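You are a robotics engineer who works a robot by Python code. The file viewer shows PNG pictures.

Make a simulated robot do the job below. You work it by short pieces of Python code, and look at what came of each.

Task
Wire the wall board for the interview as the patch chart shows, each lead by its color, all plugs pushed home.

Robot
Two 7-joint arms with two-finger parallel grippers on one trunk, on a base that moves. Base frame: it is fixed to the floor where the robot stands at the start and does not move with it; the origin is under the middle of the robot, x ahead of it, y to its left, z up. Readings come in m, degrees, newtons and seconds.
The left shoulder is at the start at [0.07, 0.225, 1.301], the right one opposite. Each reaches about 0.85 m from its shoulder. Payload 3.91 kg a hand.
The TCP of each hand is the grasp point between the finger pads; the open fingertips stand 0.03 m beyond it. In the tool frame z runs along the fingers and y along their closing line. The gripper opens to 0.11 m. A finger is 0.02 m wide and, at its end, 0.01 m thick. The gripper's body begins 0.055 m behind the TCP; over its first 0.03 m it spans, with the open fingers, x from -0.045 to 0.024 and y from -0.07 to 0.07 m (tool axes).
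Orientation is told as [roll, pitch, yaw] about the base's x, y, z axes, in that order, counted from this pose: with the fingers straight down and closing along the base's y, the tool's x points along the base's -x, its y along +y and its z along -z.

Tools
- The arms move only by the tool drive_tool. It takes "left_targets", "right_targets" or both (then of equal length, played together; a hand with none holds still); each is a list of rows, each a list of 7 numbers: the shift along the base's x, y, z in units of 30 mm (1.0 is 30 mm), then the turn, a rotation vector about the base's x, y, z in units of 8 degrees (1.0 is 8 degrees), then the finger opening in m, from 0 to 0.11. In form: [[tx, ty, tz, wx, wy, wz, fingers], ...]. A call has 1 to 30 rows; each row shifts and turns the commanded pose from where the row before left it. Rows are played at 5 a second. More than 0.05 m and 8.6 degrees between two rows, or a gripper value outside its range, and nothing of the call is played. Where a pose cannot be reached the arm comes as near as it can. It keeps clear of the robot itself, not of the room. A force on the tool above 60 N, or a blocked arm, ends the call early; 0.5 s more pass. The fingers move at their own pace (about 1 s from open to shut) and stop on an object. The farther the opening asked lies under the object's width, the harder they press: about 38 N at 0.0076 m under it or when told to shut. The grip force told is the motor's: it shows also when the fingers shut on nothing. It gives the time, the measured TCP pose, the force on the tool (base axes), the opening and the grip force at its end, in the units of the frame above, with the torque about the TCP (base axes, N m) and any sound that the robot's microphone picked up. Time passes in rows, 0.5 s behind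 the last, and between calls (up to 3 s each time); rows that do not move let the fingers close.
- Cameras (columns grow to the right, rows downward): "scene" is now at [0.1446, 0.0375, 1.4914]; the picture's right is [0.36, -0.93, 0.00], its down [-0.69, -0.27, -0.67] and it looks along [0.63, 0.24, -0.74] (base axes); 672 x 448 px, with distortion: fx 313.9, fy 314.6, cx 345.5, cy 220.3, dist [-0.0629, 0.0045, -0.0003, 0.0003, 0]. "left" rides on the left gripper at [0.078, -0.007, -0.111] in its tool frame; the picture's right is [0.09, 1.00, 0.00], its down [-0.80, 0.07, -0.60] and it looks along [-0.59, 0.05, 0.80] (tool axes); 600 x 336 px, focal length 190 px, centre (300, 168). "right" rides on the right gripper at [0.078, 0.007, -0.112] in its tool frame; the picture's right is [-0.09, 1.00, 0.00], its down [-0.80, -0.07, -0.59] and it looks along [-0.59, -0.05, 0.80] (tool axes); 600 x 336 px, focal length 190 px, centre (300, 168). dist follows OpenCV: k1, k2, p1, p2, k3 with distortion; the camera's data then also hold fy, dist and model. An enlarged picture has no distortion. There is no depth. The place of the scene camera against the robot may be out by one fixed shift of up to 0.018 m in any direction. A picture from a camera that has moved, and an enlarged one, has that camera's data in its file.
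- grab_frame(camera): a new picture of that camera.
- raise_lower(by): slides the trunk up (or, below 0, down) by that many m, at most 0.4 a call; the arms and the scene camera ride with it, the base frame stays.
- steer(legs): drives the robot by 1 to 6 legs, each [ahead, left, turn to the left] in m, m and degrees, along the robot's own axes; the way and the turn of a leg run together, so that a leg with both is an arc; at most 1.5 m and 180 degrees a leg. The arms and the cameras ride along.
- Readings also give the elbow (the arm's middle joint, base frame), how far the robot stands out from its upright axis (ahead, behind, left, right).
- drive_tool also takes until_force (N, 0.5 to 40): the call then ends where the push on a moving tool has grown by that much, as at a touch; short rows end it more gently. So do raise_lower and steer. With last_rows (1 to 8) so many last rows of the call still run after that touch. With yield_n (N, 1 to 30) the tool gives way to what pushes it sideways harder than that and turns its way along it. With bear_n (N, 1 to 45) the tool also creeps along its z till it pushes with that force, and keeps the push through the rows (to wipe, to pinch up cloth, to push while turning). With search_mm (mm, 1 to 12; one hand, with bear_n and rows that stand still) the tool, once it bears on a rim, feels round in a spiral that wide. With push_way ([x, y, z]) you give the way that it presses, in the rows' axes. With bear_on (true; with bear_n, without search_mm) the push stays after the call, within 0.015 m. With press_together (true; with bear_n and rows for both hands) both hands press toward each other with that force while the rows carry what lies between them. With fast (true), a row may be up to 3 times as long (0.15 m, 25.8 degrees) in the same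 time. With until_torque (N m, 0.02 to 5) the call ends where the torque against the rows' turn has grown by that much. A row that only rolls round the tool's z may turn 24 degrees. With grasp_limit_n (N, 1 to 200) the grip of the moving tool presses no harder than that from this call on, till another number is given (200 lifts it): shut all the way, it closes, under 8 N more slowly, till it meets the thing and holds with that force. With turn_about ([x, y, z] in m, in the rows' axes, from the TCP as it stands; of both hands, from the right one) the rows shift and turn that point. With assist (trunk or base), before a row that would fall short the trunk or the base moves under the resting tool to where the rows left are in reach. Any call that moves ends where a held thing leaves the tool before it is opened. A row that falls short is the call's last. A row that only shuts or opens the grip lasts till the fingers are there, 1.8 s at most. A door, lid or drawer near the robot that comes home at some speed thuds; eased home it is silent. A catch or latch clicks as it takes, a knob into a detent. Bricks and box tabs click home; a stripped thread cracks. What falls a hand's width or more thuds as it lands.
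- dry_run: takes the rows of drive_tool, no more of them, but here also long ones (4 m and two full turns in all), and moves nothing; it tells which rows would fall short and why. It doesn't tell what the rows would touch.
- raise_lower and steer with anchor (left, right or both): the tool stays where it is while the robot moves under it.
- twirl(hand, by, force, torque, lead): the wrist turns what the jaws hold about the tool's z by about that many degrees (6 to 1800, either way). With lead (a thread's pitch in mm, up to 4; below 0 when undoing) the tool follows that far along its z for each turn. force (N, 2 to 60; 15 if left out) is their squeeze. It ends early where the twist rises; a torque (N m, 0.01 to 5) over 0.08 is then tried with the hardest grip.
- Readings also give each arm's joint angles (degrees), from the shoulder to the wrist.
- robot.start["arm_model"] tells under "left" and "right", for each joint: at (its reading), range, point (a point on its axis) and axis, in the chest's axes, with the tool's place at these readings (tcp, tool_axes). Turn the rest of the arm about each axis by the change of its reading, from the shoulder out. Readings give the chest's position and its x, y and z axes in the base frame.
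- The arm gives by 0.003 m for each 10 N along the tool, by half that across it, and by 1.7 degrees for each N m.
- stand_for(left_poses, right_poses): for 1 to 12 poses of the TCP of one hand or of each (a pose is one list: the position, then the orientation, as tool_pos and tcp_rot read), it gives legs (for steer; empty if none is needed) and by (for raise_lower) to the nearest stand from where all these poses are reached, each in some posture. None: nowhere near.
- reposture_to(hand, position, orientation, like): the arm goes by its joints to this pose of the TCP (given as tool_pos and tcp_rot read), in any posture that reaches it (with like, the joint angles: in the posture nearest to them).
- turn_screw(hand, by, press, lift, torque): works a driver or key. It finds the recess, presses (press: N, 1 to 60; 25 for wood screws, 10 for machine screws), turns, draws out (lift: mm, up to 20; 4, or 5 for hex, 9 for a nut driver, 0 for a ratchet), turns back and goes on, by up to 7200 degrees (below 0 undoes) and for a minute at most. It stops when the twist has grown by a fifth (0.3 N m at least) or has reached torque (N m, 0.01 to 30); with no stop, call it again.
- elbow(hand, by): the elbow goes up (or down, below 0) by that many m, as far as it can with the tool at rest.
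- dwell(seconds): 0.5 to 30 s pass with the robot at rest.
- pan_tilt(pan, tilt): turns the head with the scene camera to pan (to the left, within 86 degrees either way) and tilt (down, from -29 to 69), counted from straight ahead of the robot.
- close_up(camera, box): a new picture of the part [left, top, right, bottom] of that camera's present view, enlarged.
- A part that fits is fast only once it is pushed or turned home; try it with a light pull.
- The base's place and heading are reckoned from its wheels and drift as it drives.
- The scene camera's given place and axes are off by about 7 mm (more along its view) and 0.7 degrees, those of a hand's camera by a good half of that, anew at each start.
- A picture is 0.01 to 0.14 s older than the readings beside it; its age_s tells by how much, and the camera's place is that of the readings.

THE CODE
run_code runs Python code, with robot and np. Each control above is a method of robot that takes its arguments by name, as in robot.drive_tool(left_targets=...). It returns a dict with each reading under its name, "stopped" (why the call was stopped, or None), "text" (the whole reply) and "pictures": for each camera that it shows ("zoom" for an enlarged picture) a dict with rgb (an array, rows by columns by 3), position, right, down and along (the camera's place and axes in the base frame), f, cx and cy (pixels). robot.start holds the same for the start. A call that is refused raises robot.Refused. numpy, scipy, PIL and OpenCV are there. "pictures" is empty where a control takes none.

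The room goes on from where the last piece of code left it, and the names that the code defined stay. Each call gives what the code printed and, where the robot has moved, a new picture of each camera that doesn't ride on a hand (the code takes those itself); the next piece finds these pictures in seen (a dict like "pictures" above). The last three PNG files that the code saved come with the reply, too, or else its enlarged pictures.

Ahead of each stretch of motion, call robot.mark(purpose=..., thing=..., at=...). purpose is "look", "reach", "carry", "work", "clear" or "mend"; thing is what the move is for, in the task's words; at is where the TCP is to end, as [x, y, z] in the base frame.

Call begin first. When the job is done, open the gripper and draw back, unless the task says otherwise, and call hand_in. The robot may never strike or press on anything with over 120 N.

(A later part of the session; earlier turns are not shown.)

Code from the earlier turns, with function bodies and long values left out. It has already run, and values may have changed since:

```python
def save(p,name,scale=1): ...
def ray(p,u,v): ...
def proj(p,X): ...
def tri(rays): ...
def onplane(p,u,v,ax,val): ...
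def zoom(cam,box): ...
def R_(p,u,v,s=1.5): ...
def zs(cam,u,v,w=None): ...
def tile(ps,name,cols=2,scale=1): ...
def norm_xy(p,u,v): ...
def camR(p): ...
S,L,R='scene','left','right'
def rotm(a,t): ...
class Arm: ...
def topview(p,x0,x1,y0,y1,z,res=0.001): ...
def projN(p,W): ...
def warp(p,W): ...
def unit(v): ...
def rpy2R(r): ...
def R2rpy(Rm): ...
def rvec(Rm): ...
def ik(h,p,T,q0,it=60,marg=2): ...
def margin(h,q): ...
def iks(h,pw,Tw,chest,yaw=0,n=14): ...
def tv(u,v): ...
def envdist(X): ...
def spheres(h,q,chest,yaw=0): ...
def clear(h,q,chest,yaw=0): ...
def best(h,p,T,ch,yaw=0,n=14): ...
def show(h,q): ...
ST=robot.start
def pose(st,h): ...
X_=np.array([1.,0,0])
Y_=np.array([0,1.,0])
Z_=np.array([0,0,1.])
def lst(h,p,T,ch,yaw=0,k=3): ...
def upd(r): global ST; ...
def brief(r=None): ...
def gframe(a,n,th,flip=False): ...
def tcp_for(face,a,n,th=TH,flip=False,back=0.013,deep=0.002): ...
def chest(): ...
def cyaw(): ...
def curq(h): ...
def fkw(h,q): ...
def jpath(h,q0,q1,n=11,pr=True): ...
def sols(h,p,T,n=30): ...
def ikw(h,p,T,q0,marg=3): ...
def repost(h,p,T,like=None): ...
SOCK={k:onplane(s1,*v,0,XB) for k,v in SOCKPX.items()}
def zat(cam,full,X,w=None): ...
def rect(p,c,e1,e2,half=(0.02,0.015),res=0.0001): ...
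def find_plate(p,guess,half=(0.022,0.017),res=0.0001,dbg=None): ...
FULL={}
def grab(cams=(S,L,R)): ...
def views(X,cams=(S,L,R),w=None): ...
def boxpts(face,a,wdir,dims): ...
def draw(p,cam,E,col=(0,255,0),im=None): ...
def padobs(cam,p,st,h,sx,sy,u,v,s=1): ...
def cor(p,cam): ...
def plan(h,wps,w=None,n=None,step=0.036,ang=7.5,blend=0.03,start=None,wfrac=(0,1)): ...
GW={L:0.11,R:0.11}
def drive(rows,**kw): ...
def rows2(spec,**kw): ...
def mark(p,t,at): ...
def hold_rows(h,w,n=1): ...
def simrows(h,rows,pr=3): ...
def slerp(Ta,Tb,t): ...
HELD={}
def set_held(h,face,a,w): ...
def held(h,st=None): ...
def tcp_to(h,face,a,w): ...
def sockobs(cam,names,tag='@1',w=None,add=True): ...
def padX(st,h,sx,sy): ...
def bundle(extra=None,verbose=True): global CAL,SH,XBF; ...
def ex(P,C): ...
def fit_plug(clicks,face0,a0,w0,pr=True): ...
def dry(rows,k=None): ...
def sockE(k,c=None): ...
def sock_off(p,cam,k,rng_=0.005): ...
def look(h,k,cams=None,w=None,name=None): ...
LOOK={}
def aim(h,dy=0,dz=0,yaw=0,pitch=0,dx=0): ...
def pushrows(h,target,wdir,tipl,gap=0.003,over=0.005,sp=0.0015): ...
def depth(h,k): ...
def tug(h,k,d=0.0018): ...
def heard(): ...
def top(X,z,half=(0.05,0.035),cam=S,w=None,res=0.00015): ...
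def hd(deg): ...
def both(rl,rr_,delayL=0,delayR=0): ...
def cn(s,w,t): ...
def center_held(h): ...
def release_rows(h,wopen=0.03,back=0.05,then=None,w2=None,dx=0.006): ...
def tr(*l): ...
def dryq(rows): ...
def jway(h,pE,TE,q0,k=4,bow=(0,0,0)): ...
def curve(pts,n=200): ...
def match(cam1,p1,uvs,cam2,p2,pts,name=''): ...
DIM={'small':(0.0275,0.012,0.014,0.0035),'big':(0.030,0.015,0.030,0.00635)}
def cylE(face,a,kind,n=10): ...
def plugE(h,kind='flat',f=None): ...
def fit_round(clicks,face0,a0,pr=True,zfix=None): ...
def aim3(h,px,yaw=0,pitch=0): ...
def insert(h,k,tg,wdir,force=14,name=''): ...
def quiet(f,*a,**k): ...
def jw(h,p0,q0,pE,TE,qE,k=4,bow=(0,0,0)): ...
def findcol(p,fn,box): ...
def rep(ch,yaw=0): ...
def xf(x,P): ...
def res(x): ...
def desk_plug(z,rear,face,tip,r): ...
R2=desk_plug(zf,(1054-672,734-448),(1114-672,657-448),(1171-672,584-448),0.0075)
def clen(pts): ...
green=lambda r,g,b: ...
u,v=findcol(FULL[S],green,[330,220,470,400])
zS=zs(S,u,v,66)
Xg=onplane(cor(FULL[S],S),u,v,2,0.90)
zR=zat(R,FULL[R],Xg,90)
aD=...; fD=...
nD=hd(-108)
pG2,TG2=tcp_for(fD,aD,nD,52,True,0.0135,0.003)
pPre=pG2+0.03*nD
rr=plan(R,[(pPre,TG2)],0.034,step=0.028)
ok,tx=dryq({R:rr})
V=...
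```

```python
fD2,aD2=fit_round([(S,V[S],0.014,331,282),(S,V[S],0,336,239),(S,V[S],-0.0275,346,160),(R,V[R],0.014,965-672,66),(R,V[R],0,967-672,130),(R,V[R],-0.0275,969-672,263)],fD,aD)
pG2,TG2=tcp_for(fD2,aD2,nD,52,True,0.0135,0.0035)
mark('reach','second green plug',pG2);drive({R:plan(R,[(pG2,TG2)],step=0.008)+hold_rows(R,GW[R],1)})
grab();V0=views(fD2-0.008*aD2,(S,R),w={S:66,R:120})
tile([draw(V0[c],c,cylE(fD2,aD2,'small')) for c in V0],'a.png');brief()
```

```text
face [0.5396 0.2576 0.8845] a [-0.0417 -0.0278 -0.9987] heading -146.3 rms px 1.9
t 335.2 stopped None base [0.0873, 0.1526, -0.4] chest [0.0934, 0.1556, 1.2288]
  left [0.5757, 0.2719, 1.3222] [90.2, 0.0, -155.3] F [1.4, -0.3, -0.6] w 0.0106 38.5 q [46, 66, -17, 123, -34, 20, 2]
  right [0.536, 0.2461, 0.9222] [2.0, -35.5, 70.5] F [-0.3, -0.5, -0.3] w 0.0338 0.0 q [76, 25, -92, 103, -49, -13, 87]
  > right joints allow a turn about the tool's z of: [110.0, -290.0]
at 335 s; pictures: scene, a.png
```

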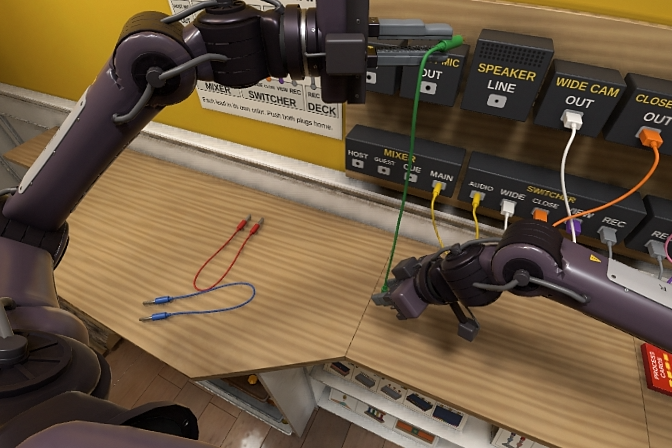

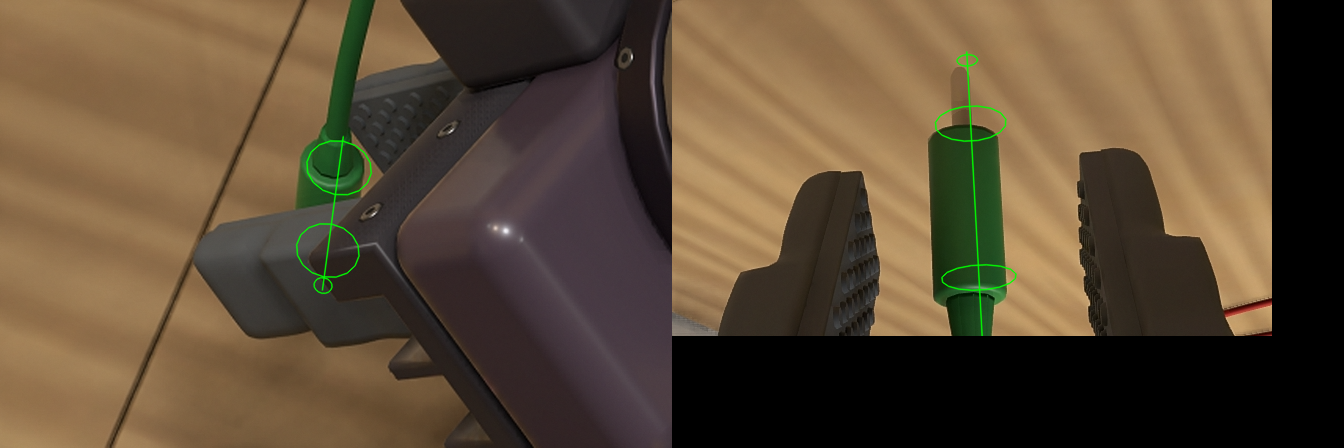

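```python
drive({R:hold_rows(R,0.0,2)});set_held(R,fD2-0.0025*aD2,aD2,nD);center_held(R);print(HELD[R],ST['right_gripper_width'] if 'right_gripper_width' in ST else '');brief()
nR=unit([0,-np.cos(np.radians(12)),np.sin(np.radians(12))]);nL=Y_
pl,Tl=pose(ST,L);pr,Tr=pose(ST,R)
pEL,TEL=tcp_to(L,SOCK['cue']-0.026*X_,X_,nL);pER,TER=tcp_to(R,SOCK['spk']-0.026*X_,X_,nR)
WL=[(np.array([0.585,0.35,1.17]),slerp(Tl,TEL,0.5)),(pEL-np.array([0.045,-0.015,-0.015]),TEL),(pEL,TEL)]
WR=[(np.array([0.55,0.175,1.05]),slerp(Tr,TER,0.6)),(np.array([0.585,0.16,1.20]),TER),(pER,TER)]
rows=rows2({L:(WL,),R:(WR,)},step=0.026);print(len(rows[L]));simrows(L,rows[L],0);simrows(R,rows[R],3);ok,tx=dryq(rows);print(ok,tx)
grab();V=views(fD2-0.008*aD2,(S,R),w={S:66,R:120});tile([draw(V[c],c,plugE(R,'small')) for c in V],'a.png')
```

```text
(array([ 0.0108, -0.    ,  0.0361]), array([0.6113, 0.    , 0.7914]), array([ 0.8148, -0.    , -0.5797])) 
t 336.4 stopped None base [0.0873, 0.1526, -0.4] chest [0.0933, 0.1553, 1.2288]
  left [0.5756, 0.2715, 1.3223] [90.2, 0.0, -155.3] F [-1.3, -0.7, 0.1] w 0.0106 38.3 q [46, 66, -17, 123, -34, 20, 2]
  right [0.5359, 0.2462, 0.9227] [2.0, -35.4, 70.4] F [0.8, 0.6, 0.1] w 0.0104 37.6 q [76, 25, -91, 103, -49, -13, 87]
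  > right joints allow a turn about the tool's z of: [110.0, -290.0]
18
left least clearance [ 0.077 17.   ] least margin 17 end [8, 51, -24, 111, -7, 5, -41] m32
   0 True [0.537 0.242 0.929] [77, 25, -92, 104, -49, -15, 86] m34 clear 0.125
   3 True [0.542 0.216 0.976] [84, 31, -94, 116, -48, -28, 78] m28 clear 0.145
   6 True [0.547 0.188 1.026] [89, 38, -96, 126, -42, -40, 61] m17 clear 0.169
   9 True [0.56  0.171 1.092] [95, 45, -99, 133, -29, -46, 38] m11 clear 0.184
   12 True [0.577 0.163 1.167] [101, 51, -100, 134, -15, -44, 15] m9 clear 0.171
   15 True [0.634 0.16  1.21 ] [103, 50, -100, 125, -10, -35, 4] m19 clear 0.113
   17 True [0.664 0.16  1.217] [103, 48, -99, 119, -10, -31, 4] m25 clear 0.083
right least clearance [ 0.083 17.   ] least margin 10 end [103, 48, -99, 119, -10, -31, 4] m25
True every row is in reach
at 336 s; pictures: scene, a.png
```

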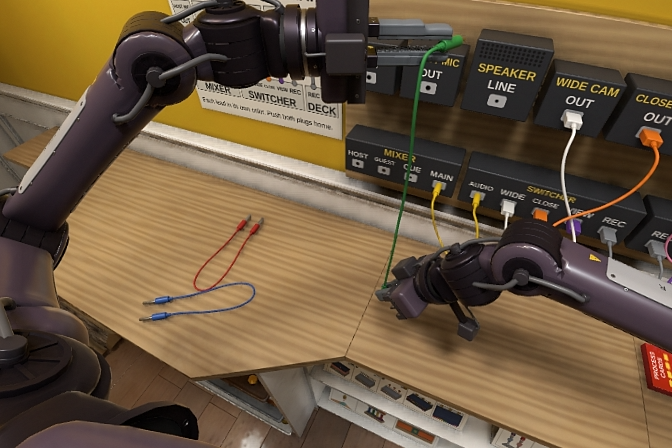

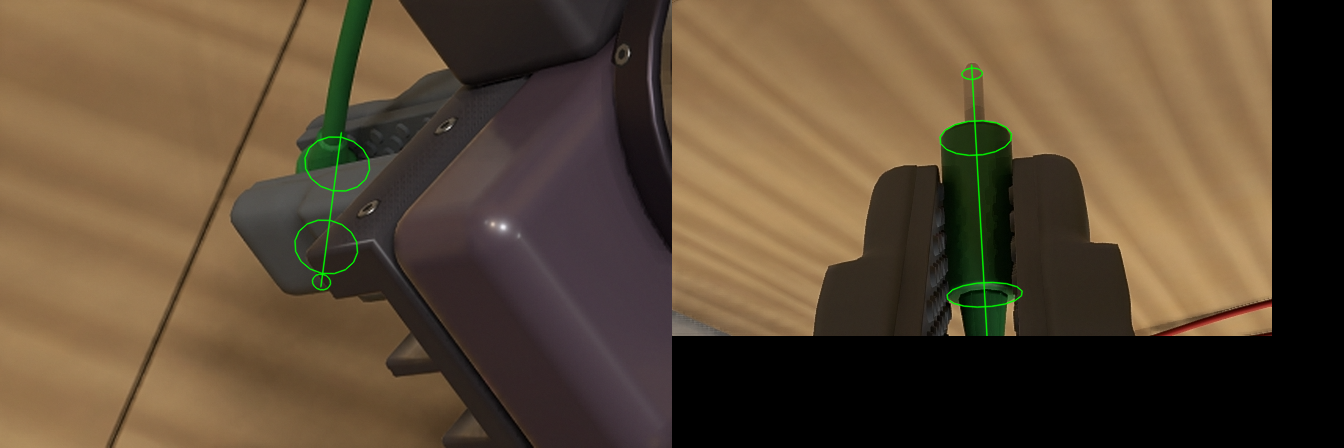

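```python
mark('carry','green plugs to SPEAKER LINE and CUE',pEL);drive(rows);brief();print(heard());grab()
ims=look(L,'cue',(S,L),w={S:60,L:110});VL=LOOK[L][0]
tile(ims+[VL[c] for c in (S,L)],'a.png')
ims=look(R,'spk',(S,R,L),w={S:60,R:110,L:60});VR=LOOK[R][0]
tile(ims+[VR[c] for c in VR],'b.png',3)
```

```text
t 341.1 stopped None base [0.0873, 0.1526, -0.4] chest [0.0919, 0.1541, 1.2294]
  left [0.662, 0.2984, 1.0325] [90.0, 0.0, -130.0] F [0.1, 0.0, 0.5] w 0.0106 37.6 q [6, 49, -22, 112, -9, 4, -42]
  right [0.6639, 0.1597, 1.2165] [-82.6, 9.4, 128.7] F [0.3, -0.8, -0.1] w 0.0104 38.0 q [103, 48, -100, 119, -10, -31, 4]
  > left joints allow a turn about the tool's z of: [140.0, -250.0]
  > right joints allow a turn about the tool's z of: [230.0, -200.0]
[]
scene cue socket shift mm [ 0.   0.2 -0.3] score 0.65 tip px [353. 212.] face px [331. 259.]
left cue socket shift mm [ 0.  -3.7  0.6] score 0.58 tip px [295. 139.] face px [292. 218.]
scene spk socket shift mm [0.  0.2 0. ] score 0.37 tip px [333. 212.] face px [324. 256.]
right spk socket shift mm [ 0.  -1.2  1.2] score 0.57 tip px [299. 134.] face px [303. 215.]
left spk socket shift mm [ 0.  -4.9  2.1] score 0.4 tip px [298. 128.] face px [307. 220.]
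at 341 s; pictures: scene, a.png
```

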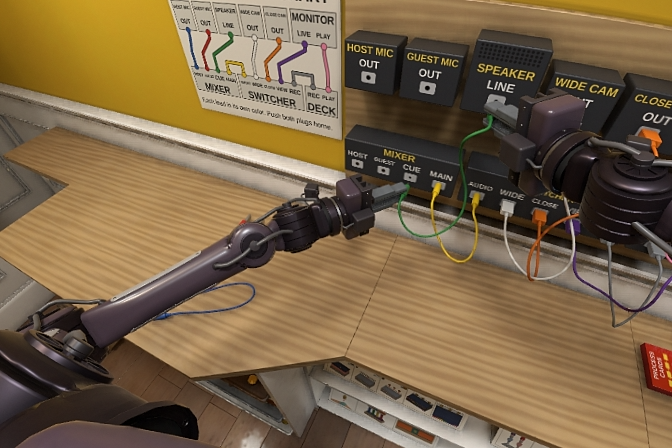

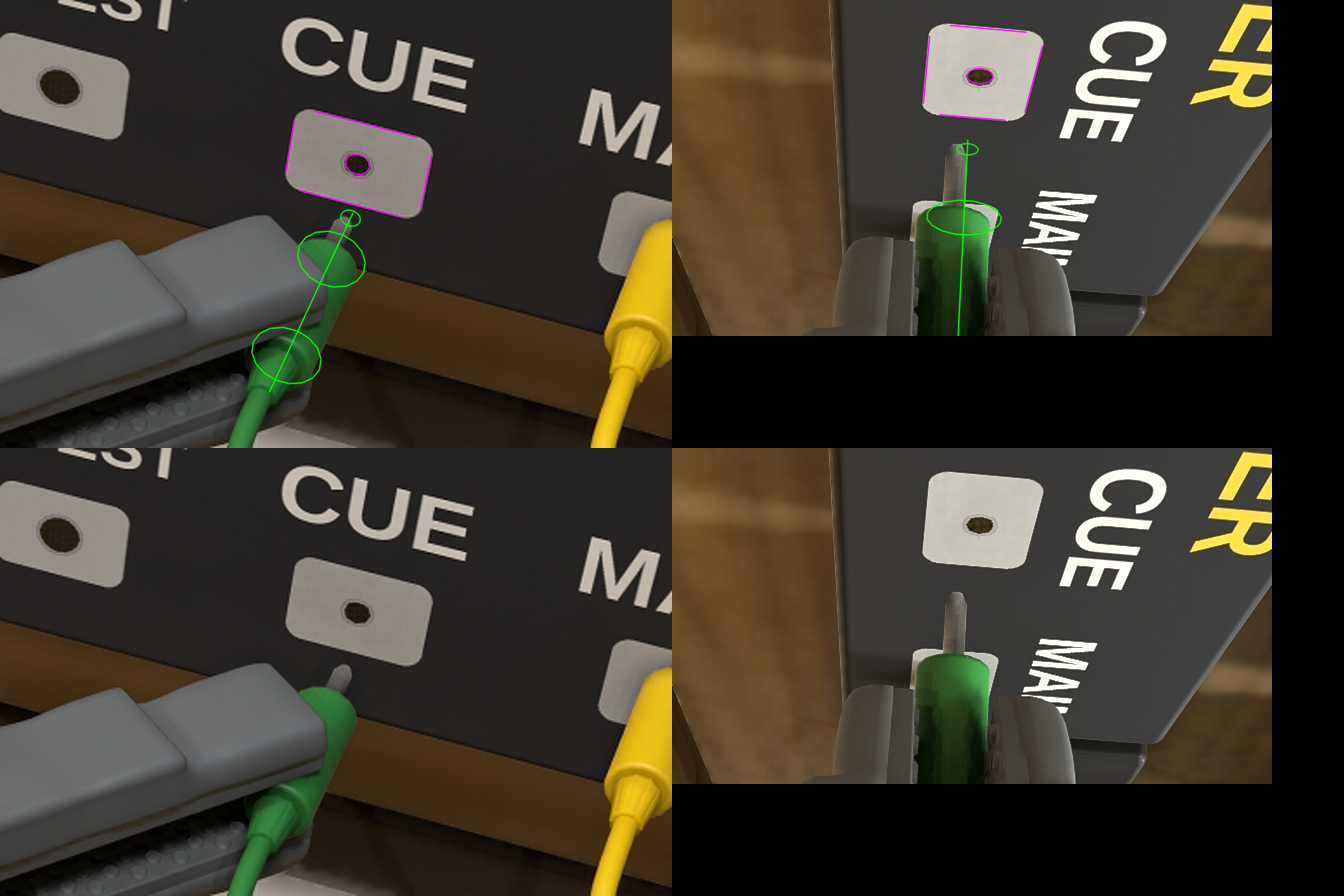

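```python
tg=aim3(L,{S:(-7,4),L:(-10,4.5)},pitch=-1)
ok=insert(L,'cue',tg,nL,name='green',force=16);print(ok);brief();grab()
V=views(SOCK['cue']-0.008*X_,(S,L),w={S:60,L:110});tile([V[c] for c in V],'a.png')
ims=look(R,'spk',(S,R,L),w={S:60,R:110,L:60});VR=LOOK[R][0]
tile(ims+[VR[c] for c in VR],'b.png',3)
```

```text
plug offset mm [ 1.   1.1 -1.9] res px [ 0.1  0.6  0.5 -0.3]
stopped in row 18 (left hand): the force on the tool changed by as much as was asked; the commanded pose now lies on the row's line, as far along as the tool got ['heard: snap']
face-socket mm [0.6 0.2 1.1] F [-1.3, 0.6, -0.2] M [0.0, 0.01, 0.01]
face-socket mm [0.5 0.2 1.1] F [2.1, 0.1, 0.1] M [0.03, 0.03, 0.03]
['left_mean force: [1.64, 0.45, 0.07]', 'right_mean force: [0.03, -0.04, 0.32]']
True
t 346.3 stopped None base [0.0873, 0.1526, -0.4] chest [0.0924, 0.1542, 1.2294]
  left [0.6881, 0.3002, 1.0357] [90.9, 0.4, -129.9] F [2.1, 0.1, 0.1] w 0.0106 37.9 q [12, 46, -24, 106, -11, 5, -43]
  right [0.6641, 0.1597, 1.2163] [-82.6, 9.4, 128.7] F [0.5, 0.0, -0.3] w 0.0104 38.4 q [103, 48, -100, 119, -10, -31, 4]
  > left joints allow a turn about the tool's z of: [140.0, -250.0]
scene spk socket shift mm [0. 0. 0.] score 0.38 tip px [333. 213.] face px [324. 256.]
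right spk socket shift mm [ 0.  -1.2  1.2] score 0.57 tip px [299. 134.] face px [303. 215.]
left spk socket shift mm [ 0.  -2.1  1.6] score 0.4 tip px [299. 128.] face px [309. 222.]
at 346 s; pictures: scene, a.png
```

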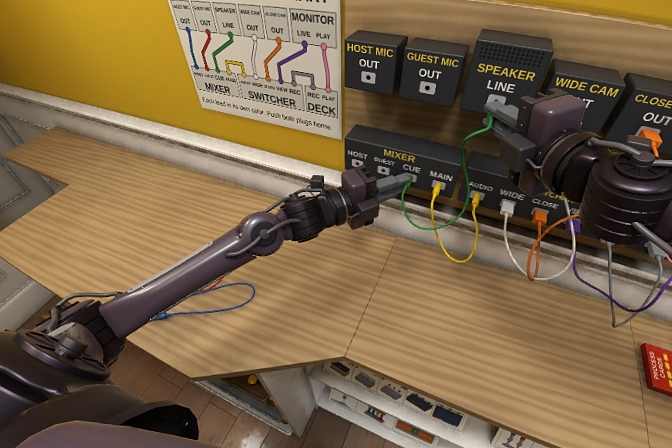

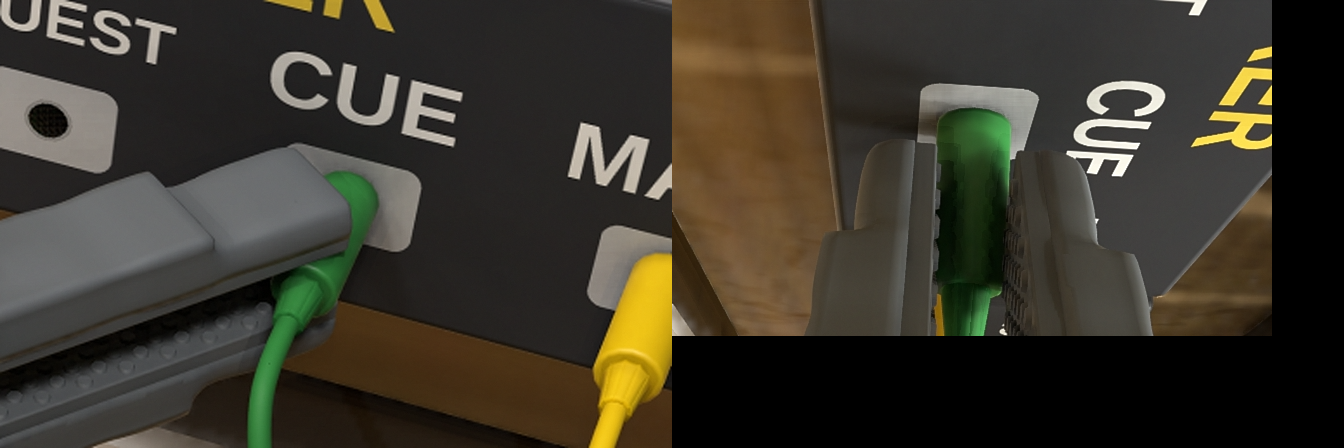

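```python
tile(ims[:2]+[VR[S],VR[R]],'a.png');tile([ims[2],VR[L]],'c.png')
```

```text
at 346 s; pictures: a.png, c.png
```

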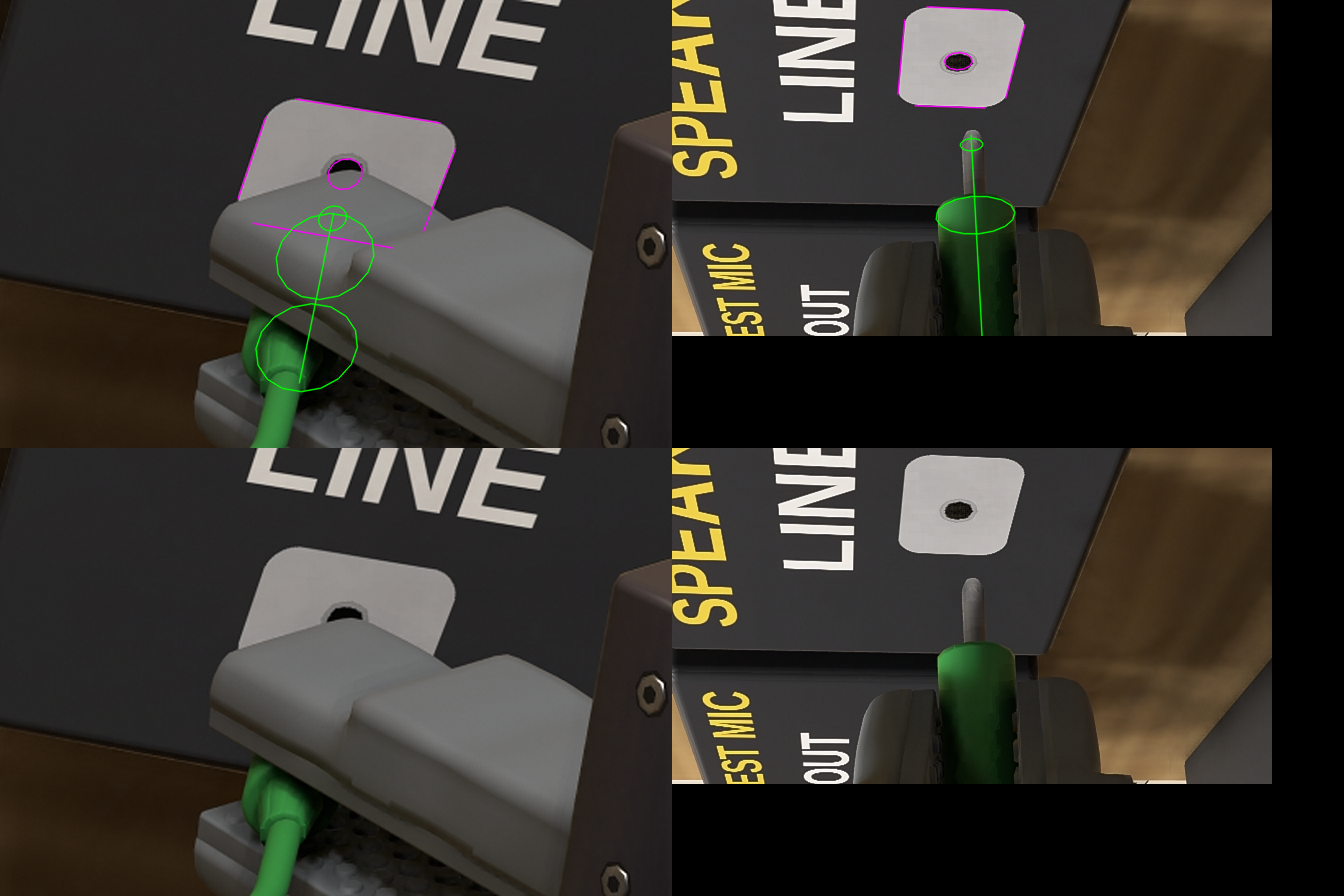

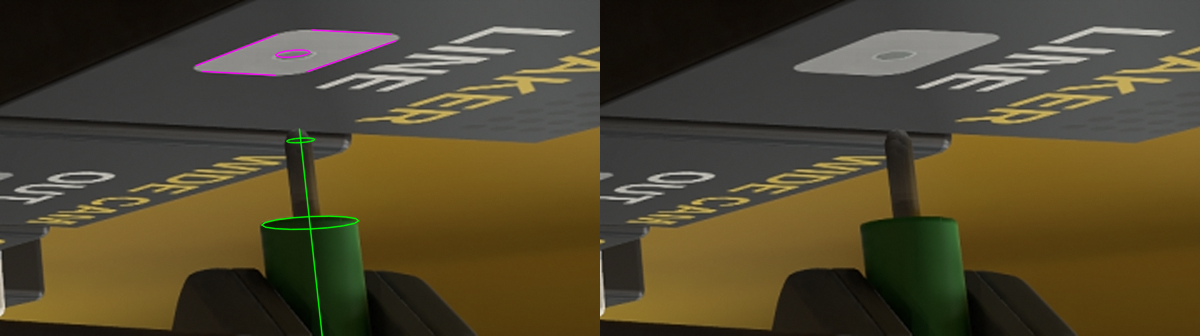

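```python
tg=aim3(R,{S:(-14,-3),R:(2,-4),L:(-1.5,0.5)})
```

```text
plug offset mm [ 0.6  1.4 -1. ] res px [ 1.3  5.9 -3.8  0.1  2.3 -2.8]
at 346 s; pictures: none, as the robot has not moved
```

```python
f_,a_,w_=held(R);set_held(R,f_+np.array([0,0.0002,-0.0006]),a_,w_)
ok=insert(R,'spk',tg,nR,name='green',force=16);print(ok);brief();grab()
V=views(SOCK['spk']-0.008*X_,(S,R,L),w={S:60,R:110,L:60});tile([V[c] for c in V],'a.png')
```

```text
stopped in row 20 (right hand): the force on the tool changed by as much as was asked; the commanded pose now lies on the row's line, as far along as the tool got ['heard: snap']
face-socket mm [ 0.8 -0.9 -1.1] F [-4.3, -0.2, 0.6] M [0.02, -0.08, 0.06]
face-socket mm [ 0.7 -0.8 -1.2] F [3.2, 2.2, 0.6] M [-0.03, -0.05, 0.09]
['left_mean force: [-4.06, -1.16, 2.11]', 'right_mean force: [3.3, 2.04, 0.03]']
True
t 351.8 stopped None base [0.0874, 0.1526, -0.4] chest [0.0924, 0.1562, 1.2289]
  left [0.6881, 0.3002, 1.0356] [91.0, 0.4, -129.9] F [-3.2, -0.4, 2.6] w 0.0106 38.0 q [12, 46, -24, 106, -11, 6, -44]
  right [0.6902, 0.1573, 1.2172] [-82.4, 9.5, 128.4] F [3.2, 2.2, 0.6] w 0.0104 37.6 q [102, 46, -98, 114, -10, -28, 3]
  > right joints allow a turn about the tool's z of: [240.0, -200.0]
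at 352 s; pictures: scene, a.png
```

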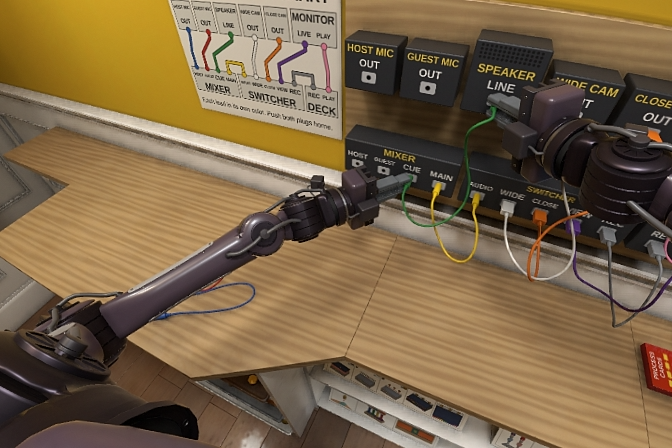

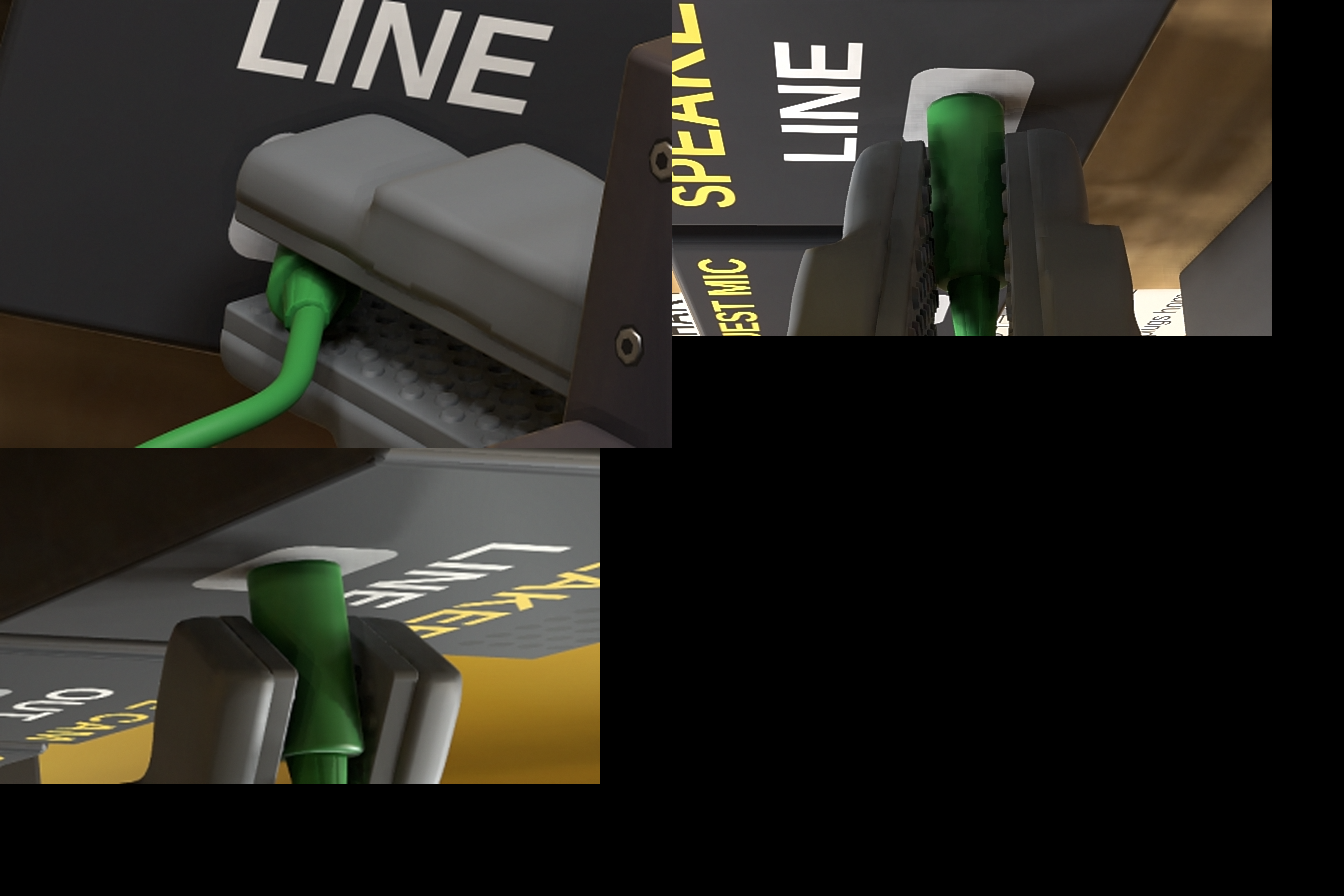

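```python
fP,aP=R2;fP=fP*[1,1,0]+[0,0,0.807]
pG,TG=tcp_for(fP,aP,Z_,50,True,0.012,-0.0018);pPre=pG-0.03*TG[:,2]
pl,Tl=pose(ST,L);pr,Tr=pose(ST,R)
rl=release_rows(L,0.03,back=0.05,then=[(np.array([0.585,0.45,0.99]),slerp(Tl,TG,0.4)),(pPre+np.array([-0.02,-0.02,0.035]),TG),(pPre,TG)],w2=0.034)
TRd=gframe(-Z_,hd(-108),52,True);pRd=np.array([0.455,0.17,0.96])
rr=release_rows(R,0.03,back=0.035,then=[(np.array([0.565,0.14,1.21]),Tr),(np.array([0.50,0.16,1.07]),slerp(Tr,TRd,0.55)),(pRd,TRd)],w2=0.036)
print(len(rl),len(rr));simrows(L,rl,0);simrows(R,rr,0);rows=both(rl,rr);ok,tx=dryq(rows);print(ok,tx)
if ok:
    k=6
    mark('clear','green plugs',pl-0.05*Tl[:,2]);drive({h:r[:k] for h,r in rows.items()});print(ST['stopped'],heard())
    mark('reach','red plug',pPre);drive({h:r[k:] for h,r in rows.items()});brief();print(heard());grab()
    V=views(fP-0.003*aP,(S,L),w={S:66,L:140})
    tile([draw(V[c],c,cylE(fP,aP,'big')) for c in V]+[V[c] for c in V],'a.png')
```

```text
20 21
left least clearance [0.05 0.  ] least margin 3 end [-63, 98, 15, 97, 8, -12, -82] m3
right least clearance [0.055 0.   ] least margin 4 end [85, 45, -99, 129, -44, -16, 93] m14
True every row is in reach
None []
t 358.2 stopped None base [0.0873, 0.1526, -0.4] chest [0.0917, 0.1544, 1.2334]
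  left [0.5976, 0.645, 0.8463] [-0.1, 50.3, -176.9] F [0.6, -1.3, -0.8] w 0.0335 0.1 q [-27, 76, -4, 97, -8, -13, -101]
  right [0.4563, 0.1696, 0.9603] [-0.2, -37.8, 72.1] F [0.2, 0.7, 0.0] w 0.0354 0.1 q [84, 45, -98, 130, -44, -17, 93]
  > left joints allow a turn about the tool's z of: [80.0, -350.0]
  > right joints allow a turn about the tool's z of: [80.0, -280.0]
[]
at 358 s; pictures: scene, a.png
```

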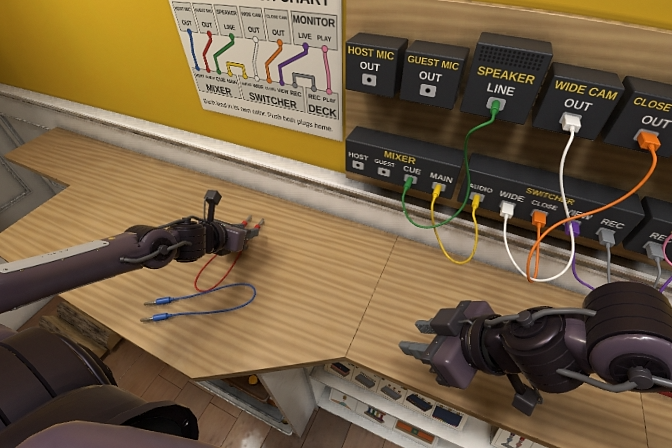

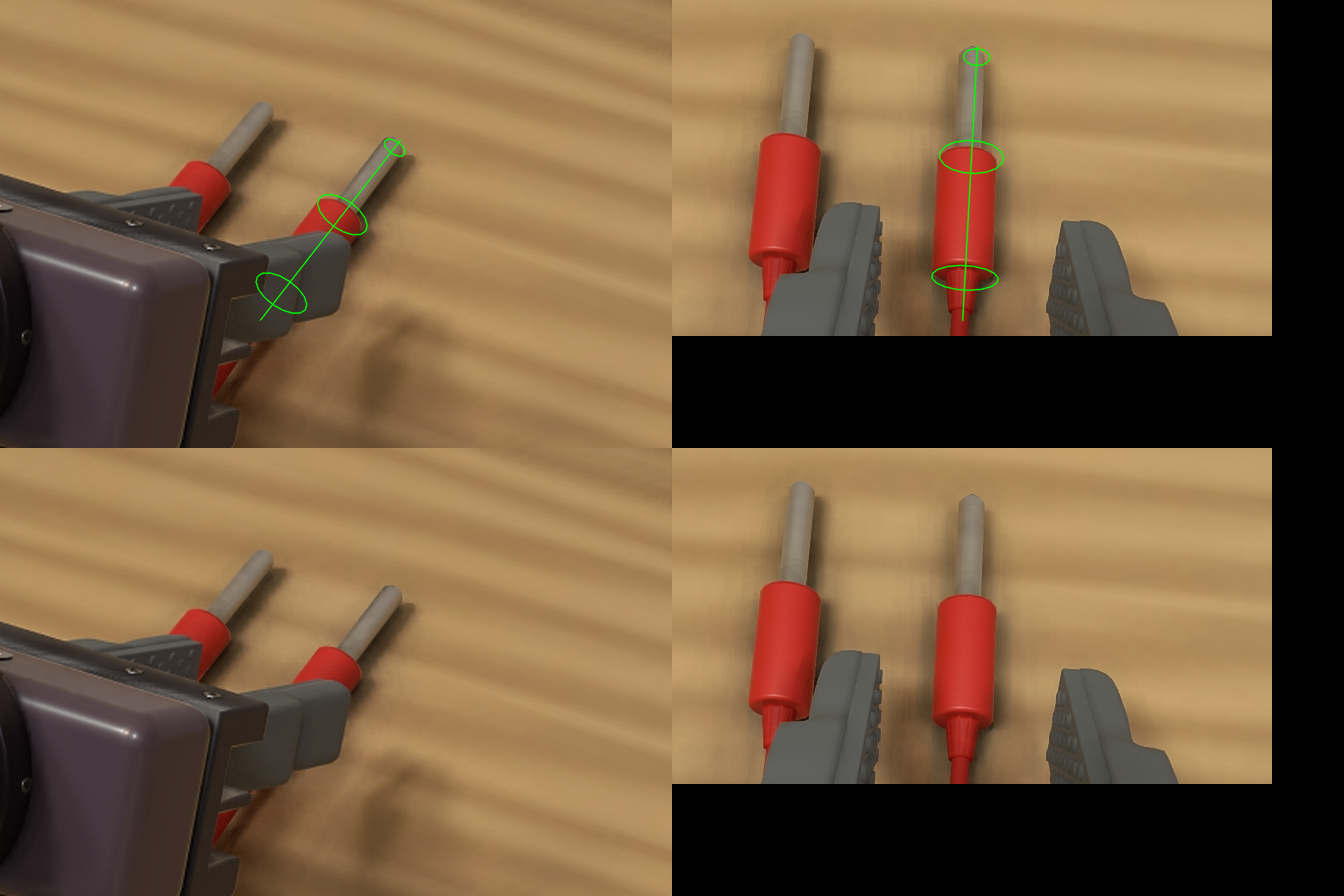

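```python
DIM['big']=(0.028,0.014,0.030,0.00635)
fG=fP+np.array([-0.0005,0.001,0]);aG=aP
pG,TG=tcp_for(fG,aG,Z_,50,True,0.0115,-0.0016)
mark('reach','red plug',pG)
drive({L:plan(L,[(pG,TG)],step=0.008)},until_force=5);print(ST['stopped'],ST['left_contact_force'])
drive({L:hold_rows(L,0.0,2)});set_held(L,fG,aG,Z_);center_held(L);print(HELD[L])
brief();grab()
V=views(fG-0.003*aG,(S,L),w={S:66,L:150})
tile([draw(V[c],c,plugE(L,'big')) for c in V]+[zoom(S,[180,260,270,320]),zoom(S,[390,165,456,209])],'a.png')
```

```text
None [0.2, -0.4, 0.9]
(array([ 0.0043, -0.    ,  0.04  ]), array([0.6428, 0.    , 0.7661]), array([ 0.7661, -0.    , -0.6428]))
t 360.9 stopped None base [0.0873, 0.1526, -0.4] chest [0.0918, 0.1544, 1.2334]
  left [0.6198, 0.6454, 0.8294] [-0.7, 50.0, -177.4] F [-0.1, 0.4, 0.2] w 0.0121 38.3 q [-13, 69, -12, 91, -12, -13, -107]
  right [0.4561, 0.1697, 0.9603] [-0.2, -37.8, 72.1] F [0.2, 0.0, -0.5] w 0.0354 0.0 q [84, 45, -98, 130, -44, -17, 93]
  > left joints allow a turn about the tool's z of: [70.0, -330.0]
at 361 s; pictures: scene, a.png
```

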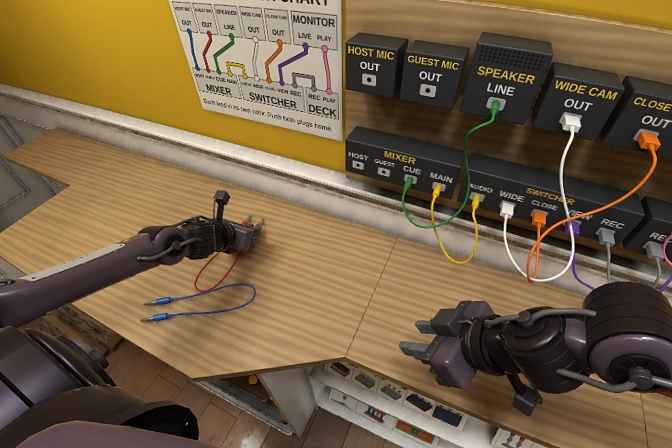

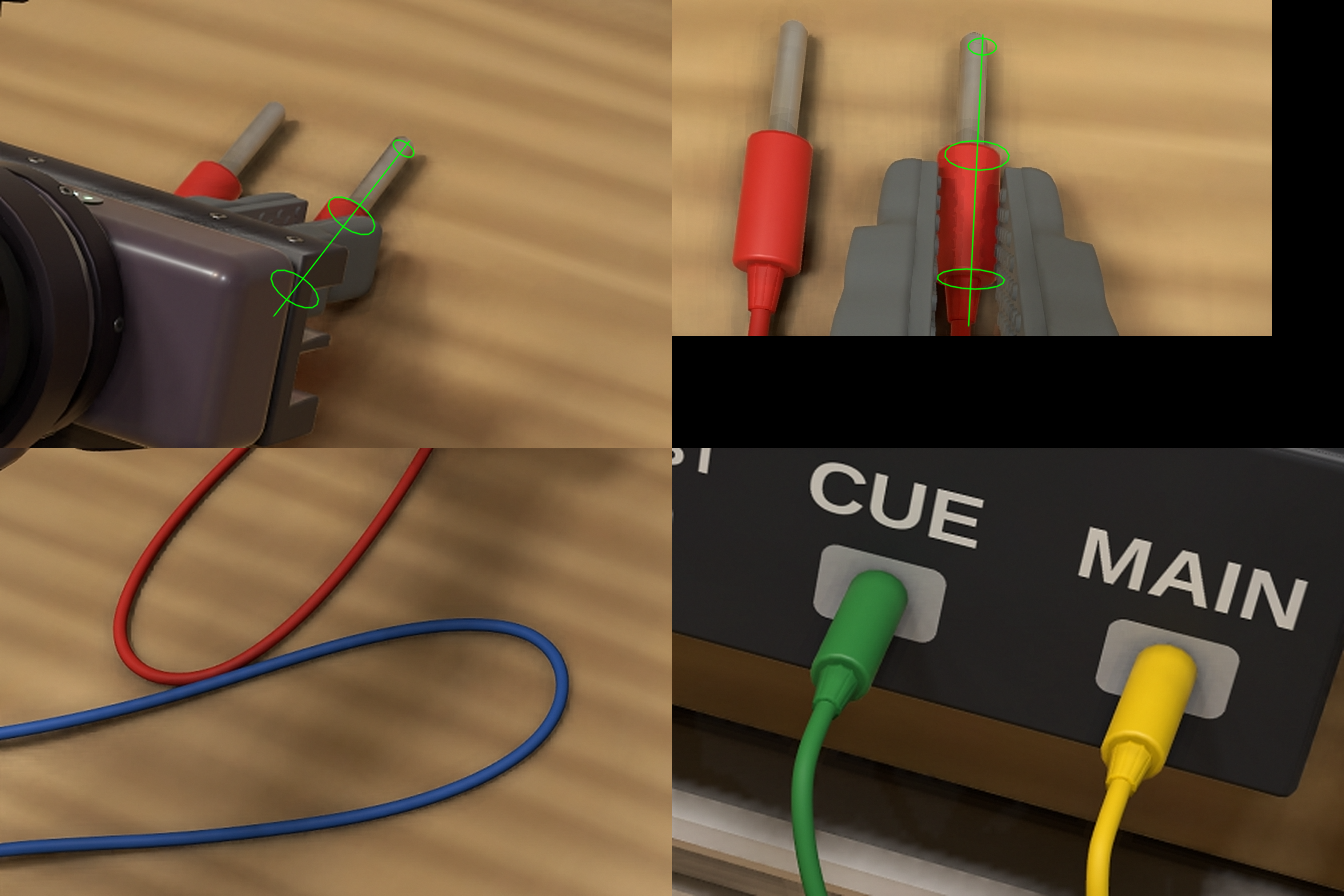

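```python
p0,T0=pose(ST,L)
pH,TH_=tcp_to(L,np.array([0.60,0.325,1.335]),hd(-25),Y_)
pm=pH-np.array([0,0.0,0.14])
W=[(p0+np.array([-0.01,-0.005,0.05]),T0),(np.array([0.59,0.52,1.08]),slerp(T0,TH_,0.55)),(pm,TH_)]
r1=plan(L,W+[(pH,TH_)],step=0.024,blend=0.04)
print(len(r1));simrows(L,r1,0);ok,tx=dryq({L:r1});print(ok,tx)
if ok:
    mark('carry','red lead',pH);drive({L:r1});brief();print(heard())
    red=lambda r,g,b:(r>g*2.2)&(r>b*2.2)&(r>70)
    for i in range(7):
        grab((S,));print(np.round(findcol(FULL[S],red,[270,200,420,400]),1),end=' ')
```

```text
28
left least clearance [0.053 0.   ] least margin 25 end [8, 95, 7, 116, -3, 39, 14] m27
True every row is in reach
t 366.9 stopped None base [0.0873, 0.1526, -0.4] chest [0.0925, 0.1552, 1.2302]
  left [0.5802, 0.3612, 1.3338] [90.5, -0.1, -155.2] F [0.1, 0.0, -0.4] w 0.0121 38.1 q [7, 93, 10, 117, -6, 39, 13]
  right [0.4562, 0.1697, 0.9598] [-0.1, -37.8, 72.1] F [0.3, -0.2, 0.3] w 0.0354 0.0 q [86, 45, -99, 130, -44, -16, 93]
  > left joints allow a turn about the tool's z of: [210.0, -160.0]
[]
[307.5 244.9] [312.  248.3] [316.1 251.2] [320.1 254.3] [322.8 256.2] [325.7 258.1] [328. 260.]
at 369 s; pictures: scene
```

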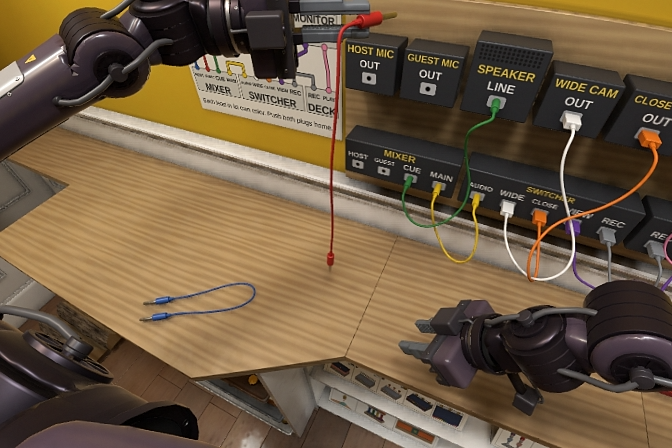

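```python
for i in range(6):
    grab((S,));print(np.round(findcol(FULL[S],red,[270,200,420,400]),1),end=' ')
grab()
u,v=findcol(FULL[S],red,[270,200,420,400])
zS=zs(S,u,v,66);Xg=onplane(cor(FULL[S],S),u,v,2,0.91);print(Xg)
zR=zat(R,FULL[R],Xg,100)
tile([zS,zR,FULL[L],FULL[R]],'a.png')
```

```text
[339.6 267.1] [339.6 267.1] [339.6 267.1] [339.6 267.1] [339.6 267.1] [339.6 267.1] [0.5528 0.3584 0.91  ]
at 371 s; pictures: a.png
```

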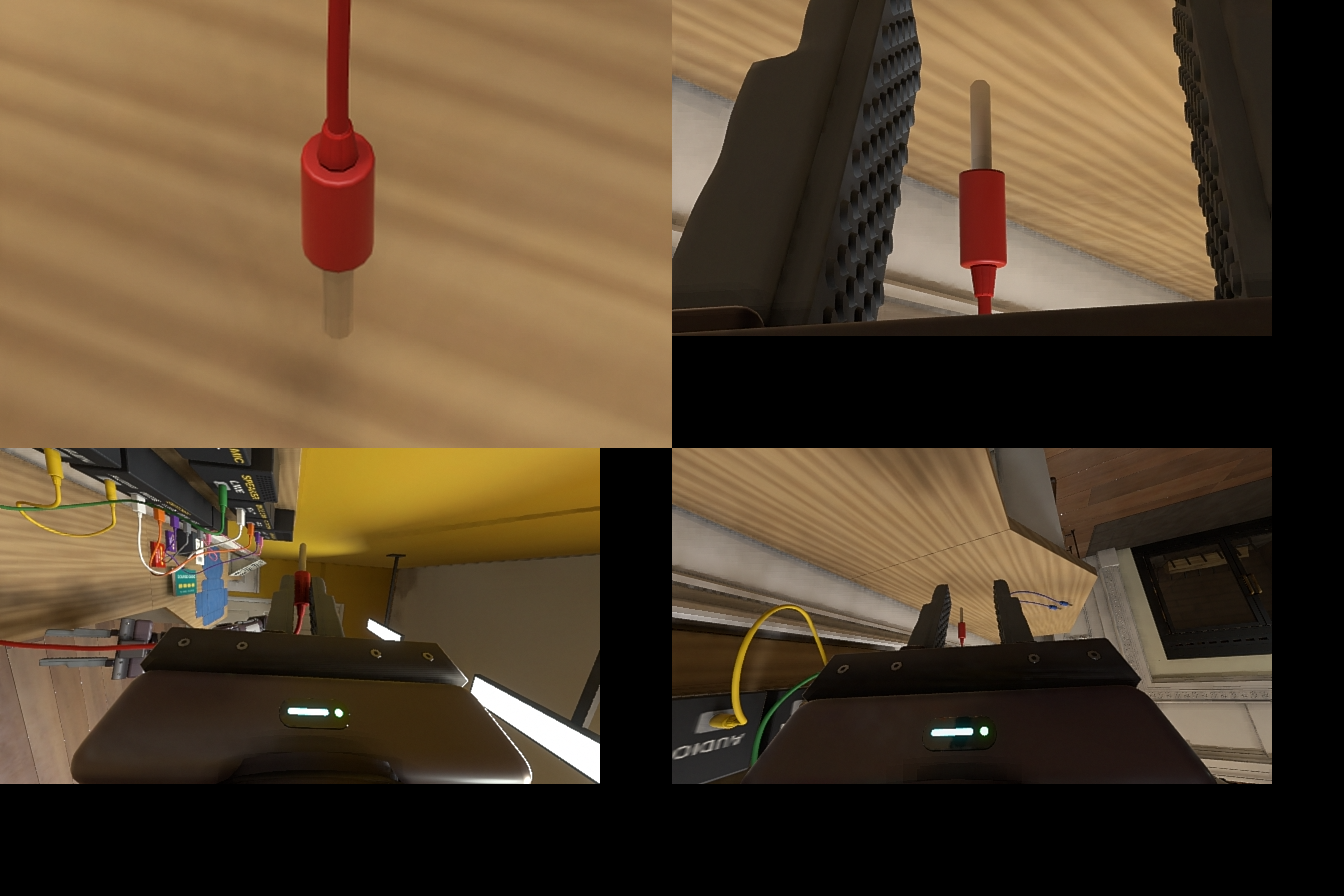

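```python
fD,aD=fit_round([(S,zS,0.030,339,332),(S,zS,0,338,242),(S,zS,-0.028,338,160),(R,zR,0.030,308,80),(R,zR,0,310,172),(R,zR,-0.028,312,263)],Xg,-Z_)
nD=hd(-112)
pG2,TG2=tcp_for(fD,aD,nD,52,True,0.0135,0.0035);pPre=pG2+0.03*nD
print(pG2,[show(R,q) for q in sols(R,pG2,TG2)[:3]])
rr=plan(R,[(pPre,TG2)],0.036,step=0.028);ok,tx=dryq({R:rr});print(ok,tx)
if ok and abs(fD[2]-0.90)<0.03 and aD[2]<-0.95:
    mark('reach','second red plug',pPre);drive({R:rr});brief();grab()
    V=views(fD-0.0*aD,(S,R),w={S:66,R:150})
    tile([draw(V[c],c,cylE(fD,aD,'big')) for c in V]+[V[c] for c in V],'a.png')
```

```text
face [0.5473 0.3542 0.9133] a [-0.0012  0.0127 -0.9999] heading 95.4 rms px 2.1
[0.5417 0.3398 0.9503] ['[61, 7, -72, 90, -60, -30, 81] m23', '[104, 1, -120, 95, -25, -5, 117] m23', '[47, 1, -55, 88, -68, -42, 69] m15']
True every row is in reach
t 373.3 stopped None base [0.0873, 0.1526, -0.4] chest [0.0933, 0.1555, 1.2292]
  left [0.58, 0.3607, 1.334] [90.5, -0.1, -155.1] F [0.2, -0.2, 0.1] w 0.0121 38.0 q [7, 93, 11, 117, -5, 38, 14]
  right [0.5292, 0.3111, 0.951] [0.5, -38.3, 67.9] F [-0.2, -0.5, 0.4] w 0.0354 0.0 q [84, 14, -96, 101, -45, -16, 100]
  > right joints allow a turn about the tool's z of: [110.0, -240.0]
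at 373 s; pictures: scene, a.png
```

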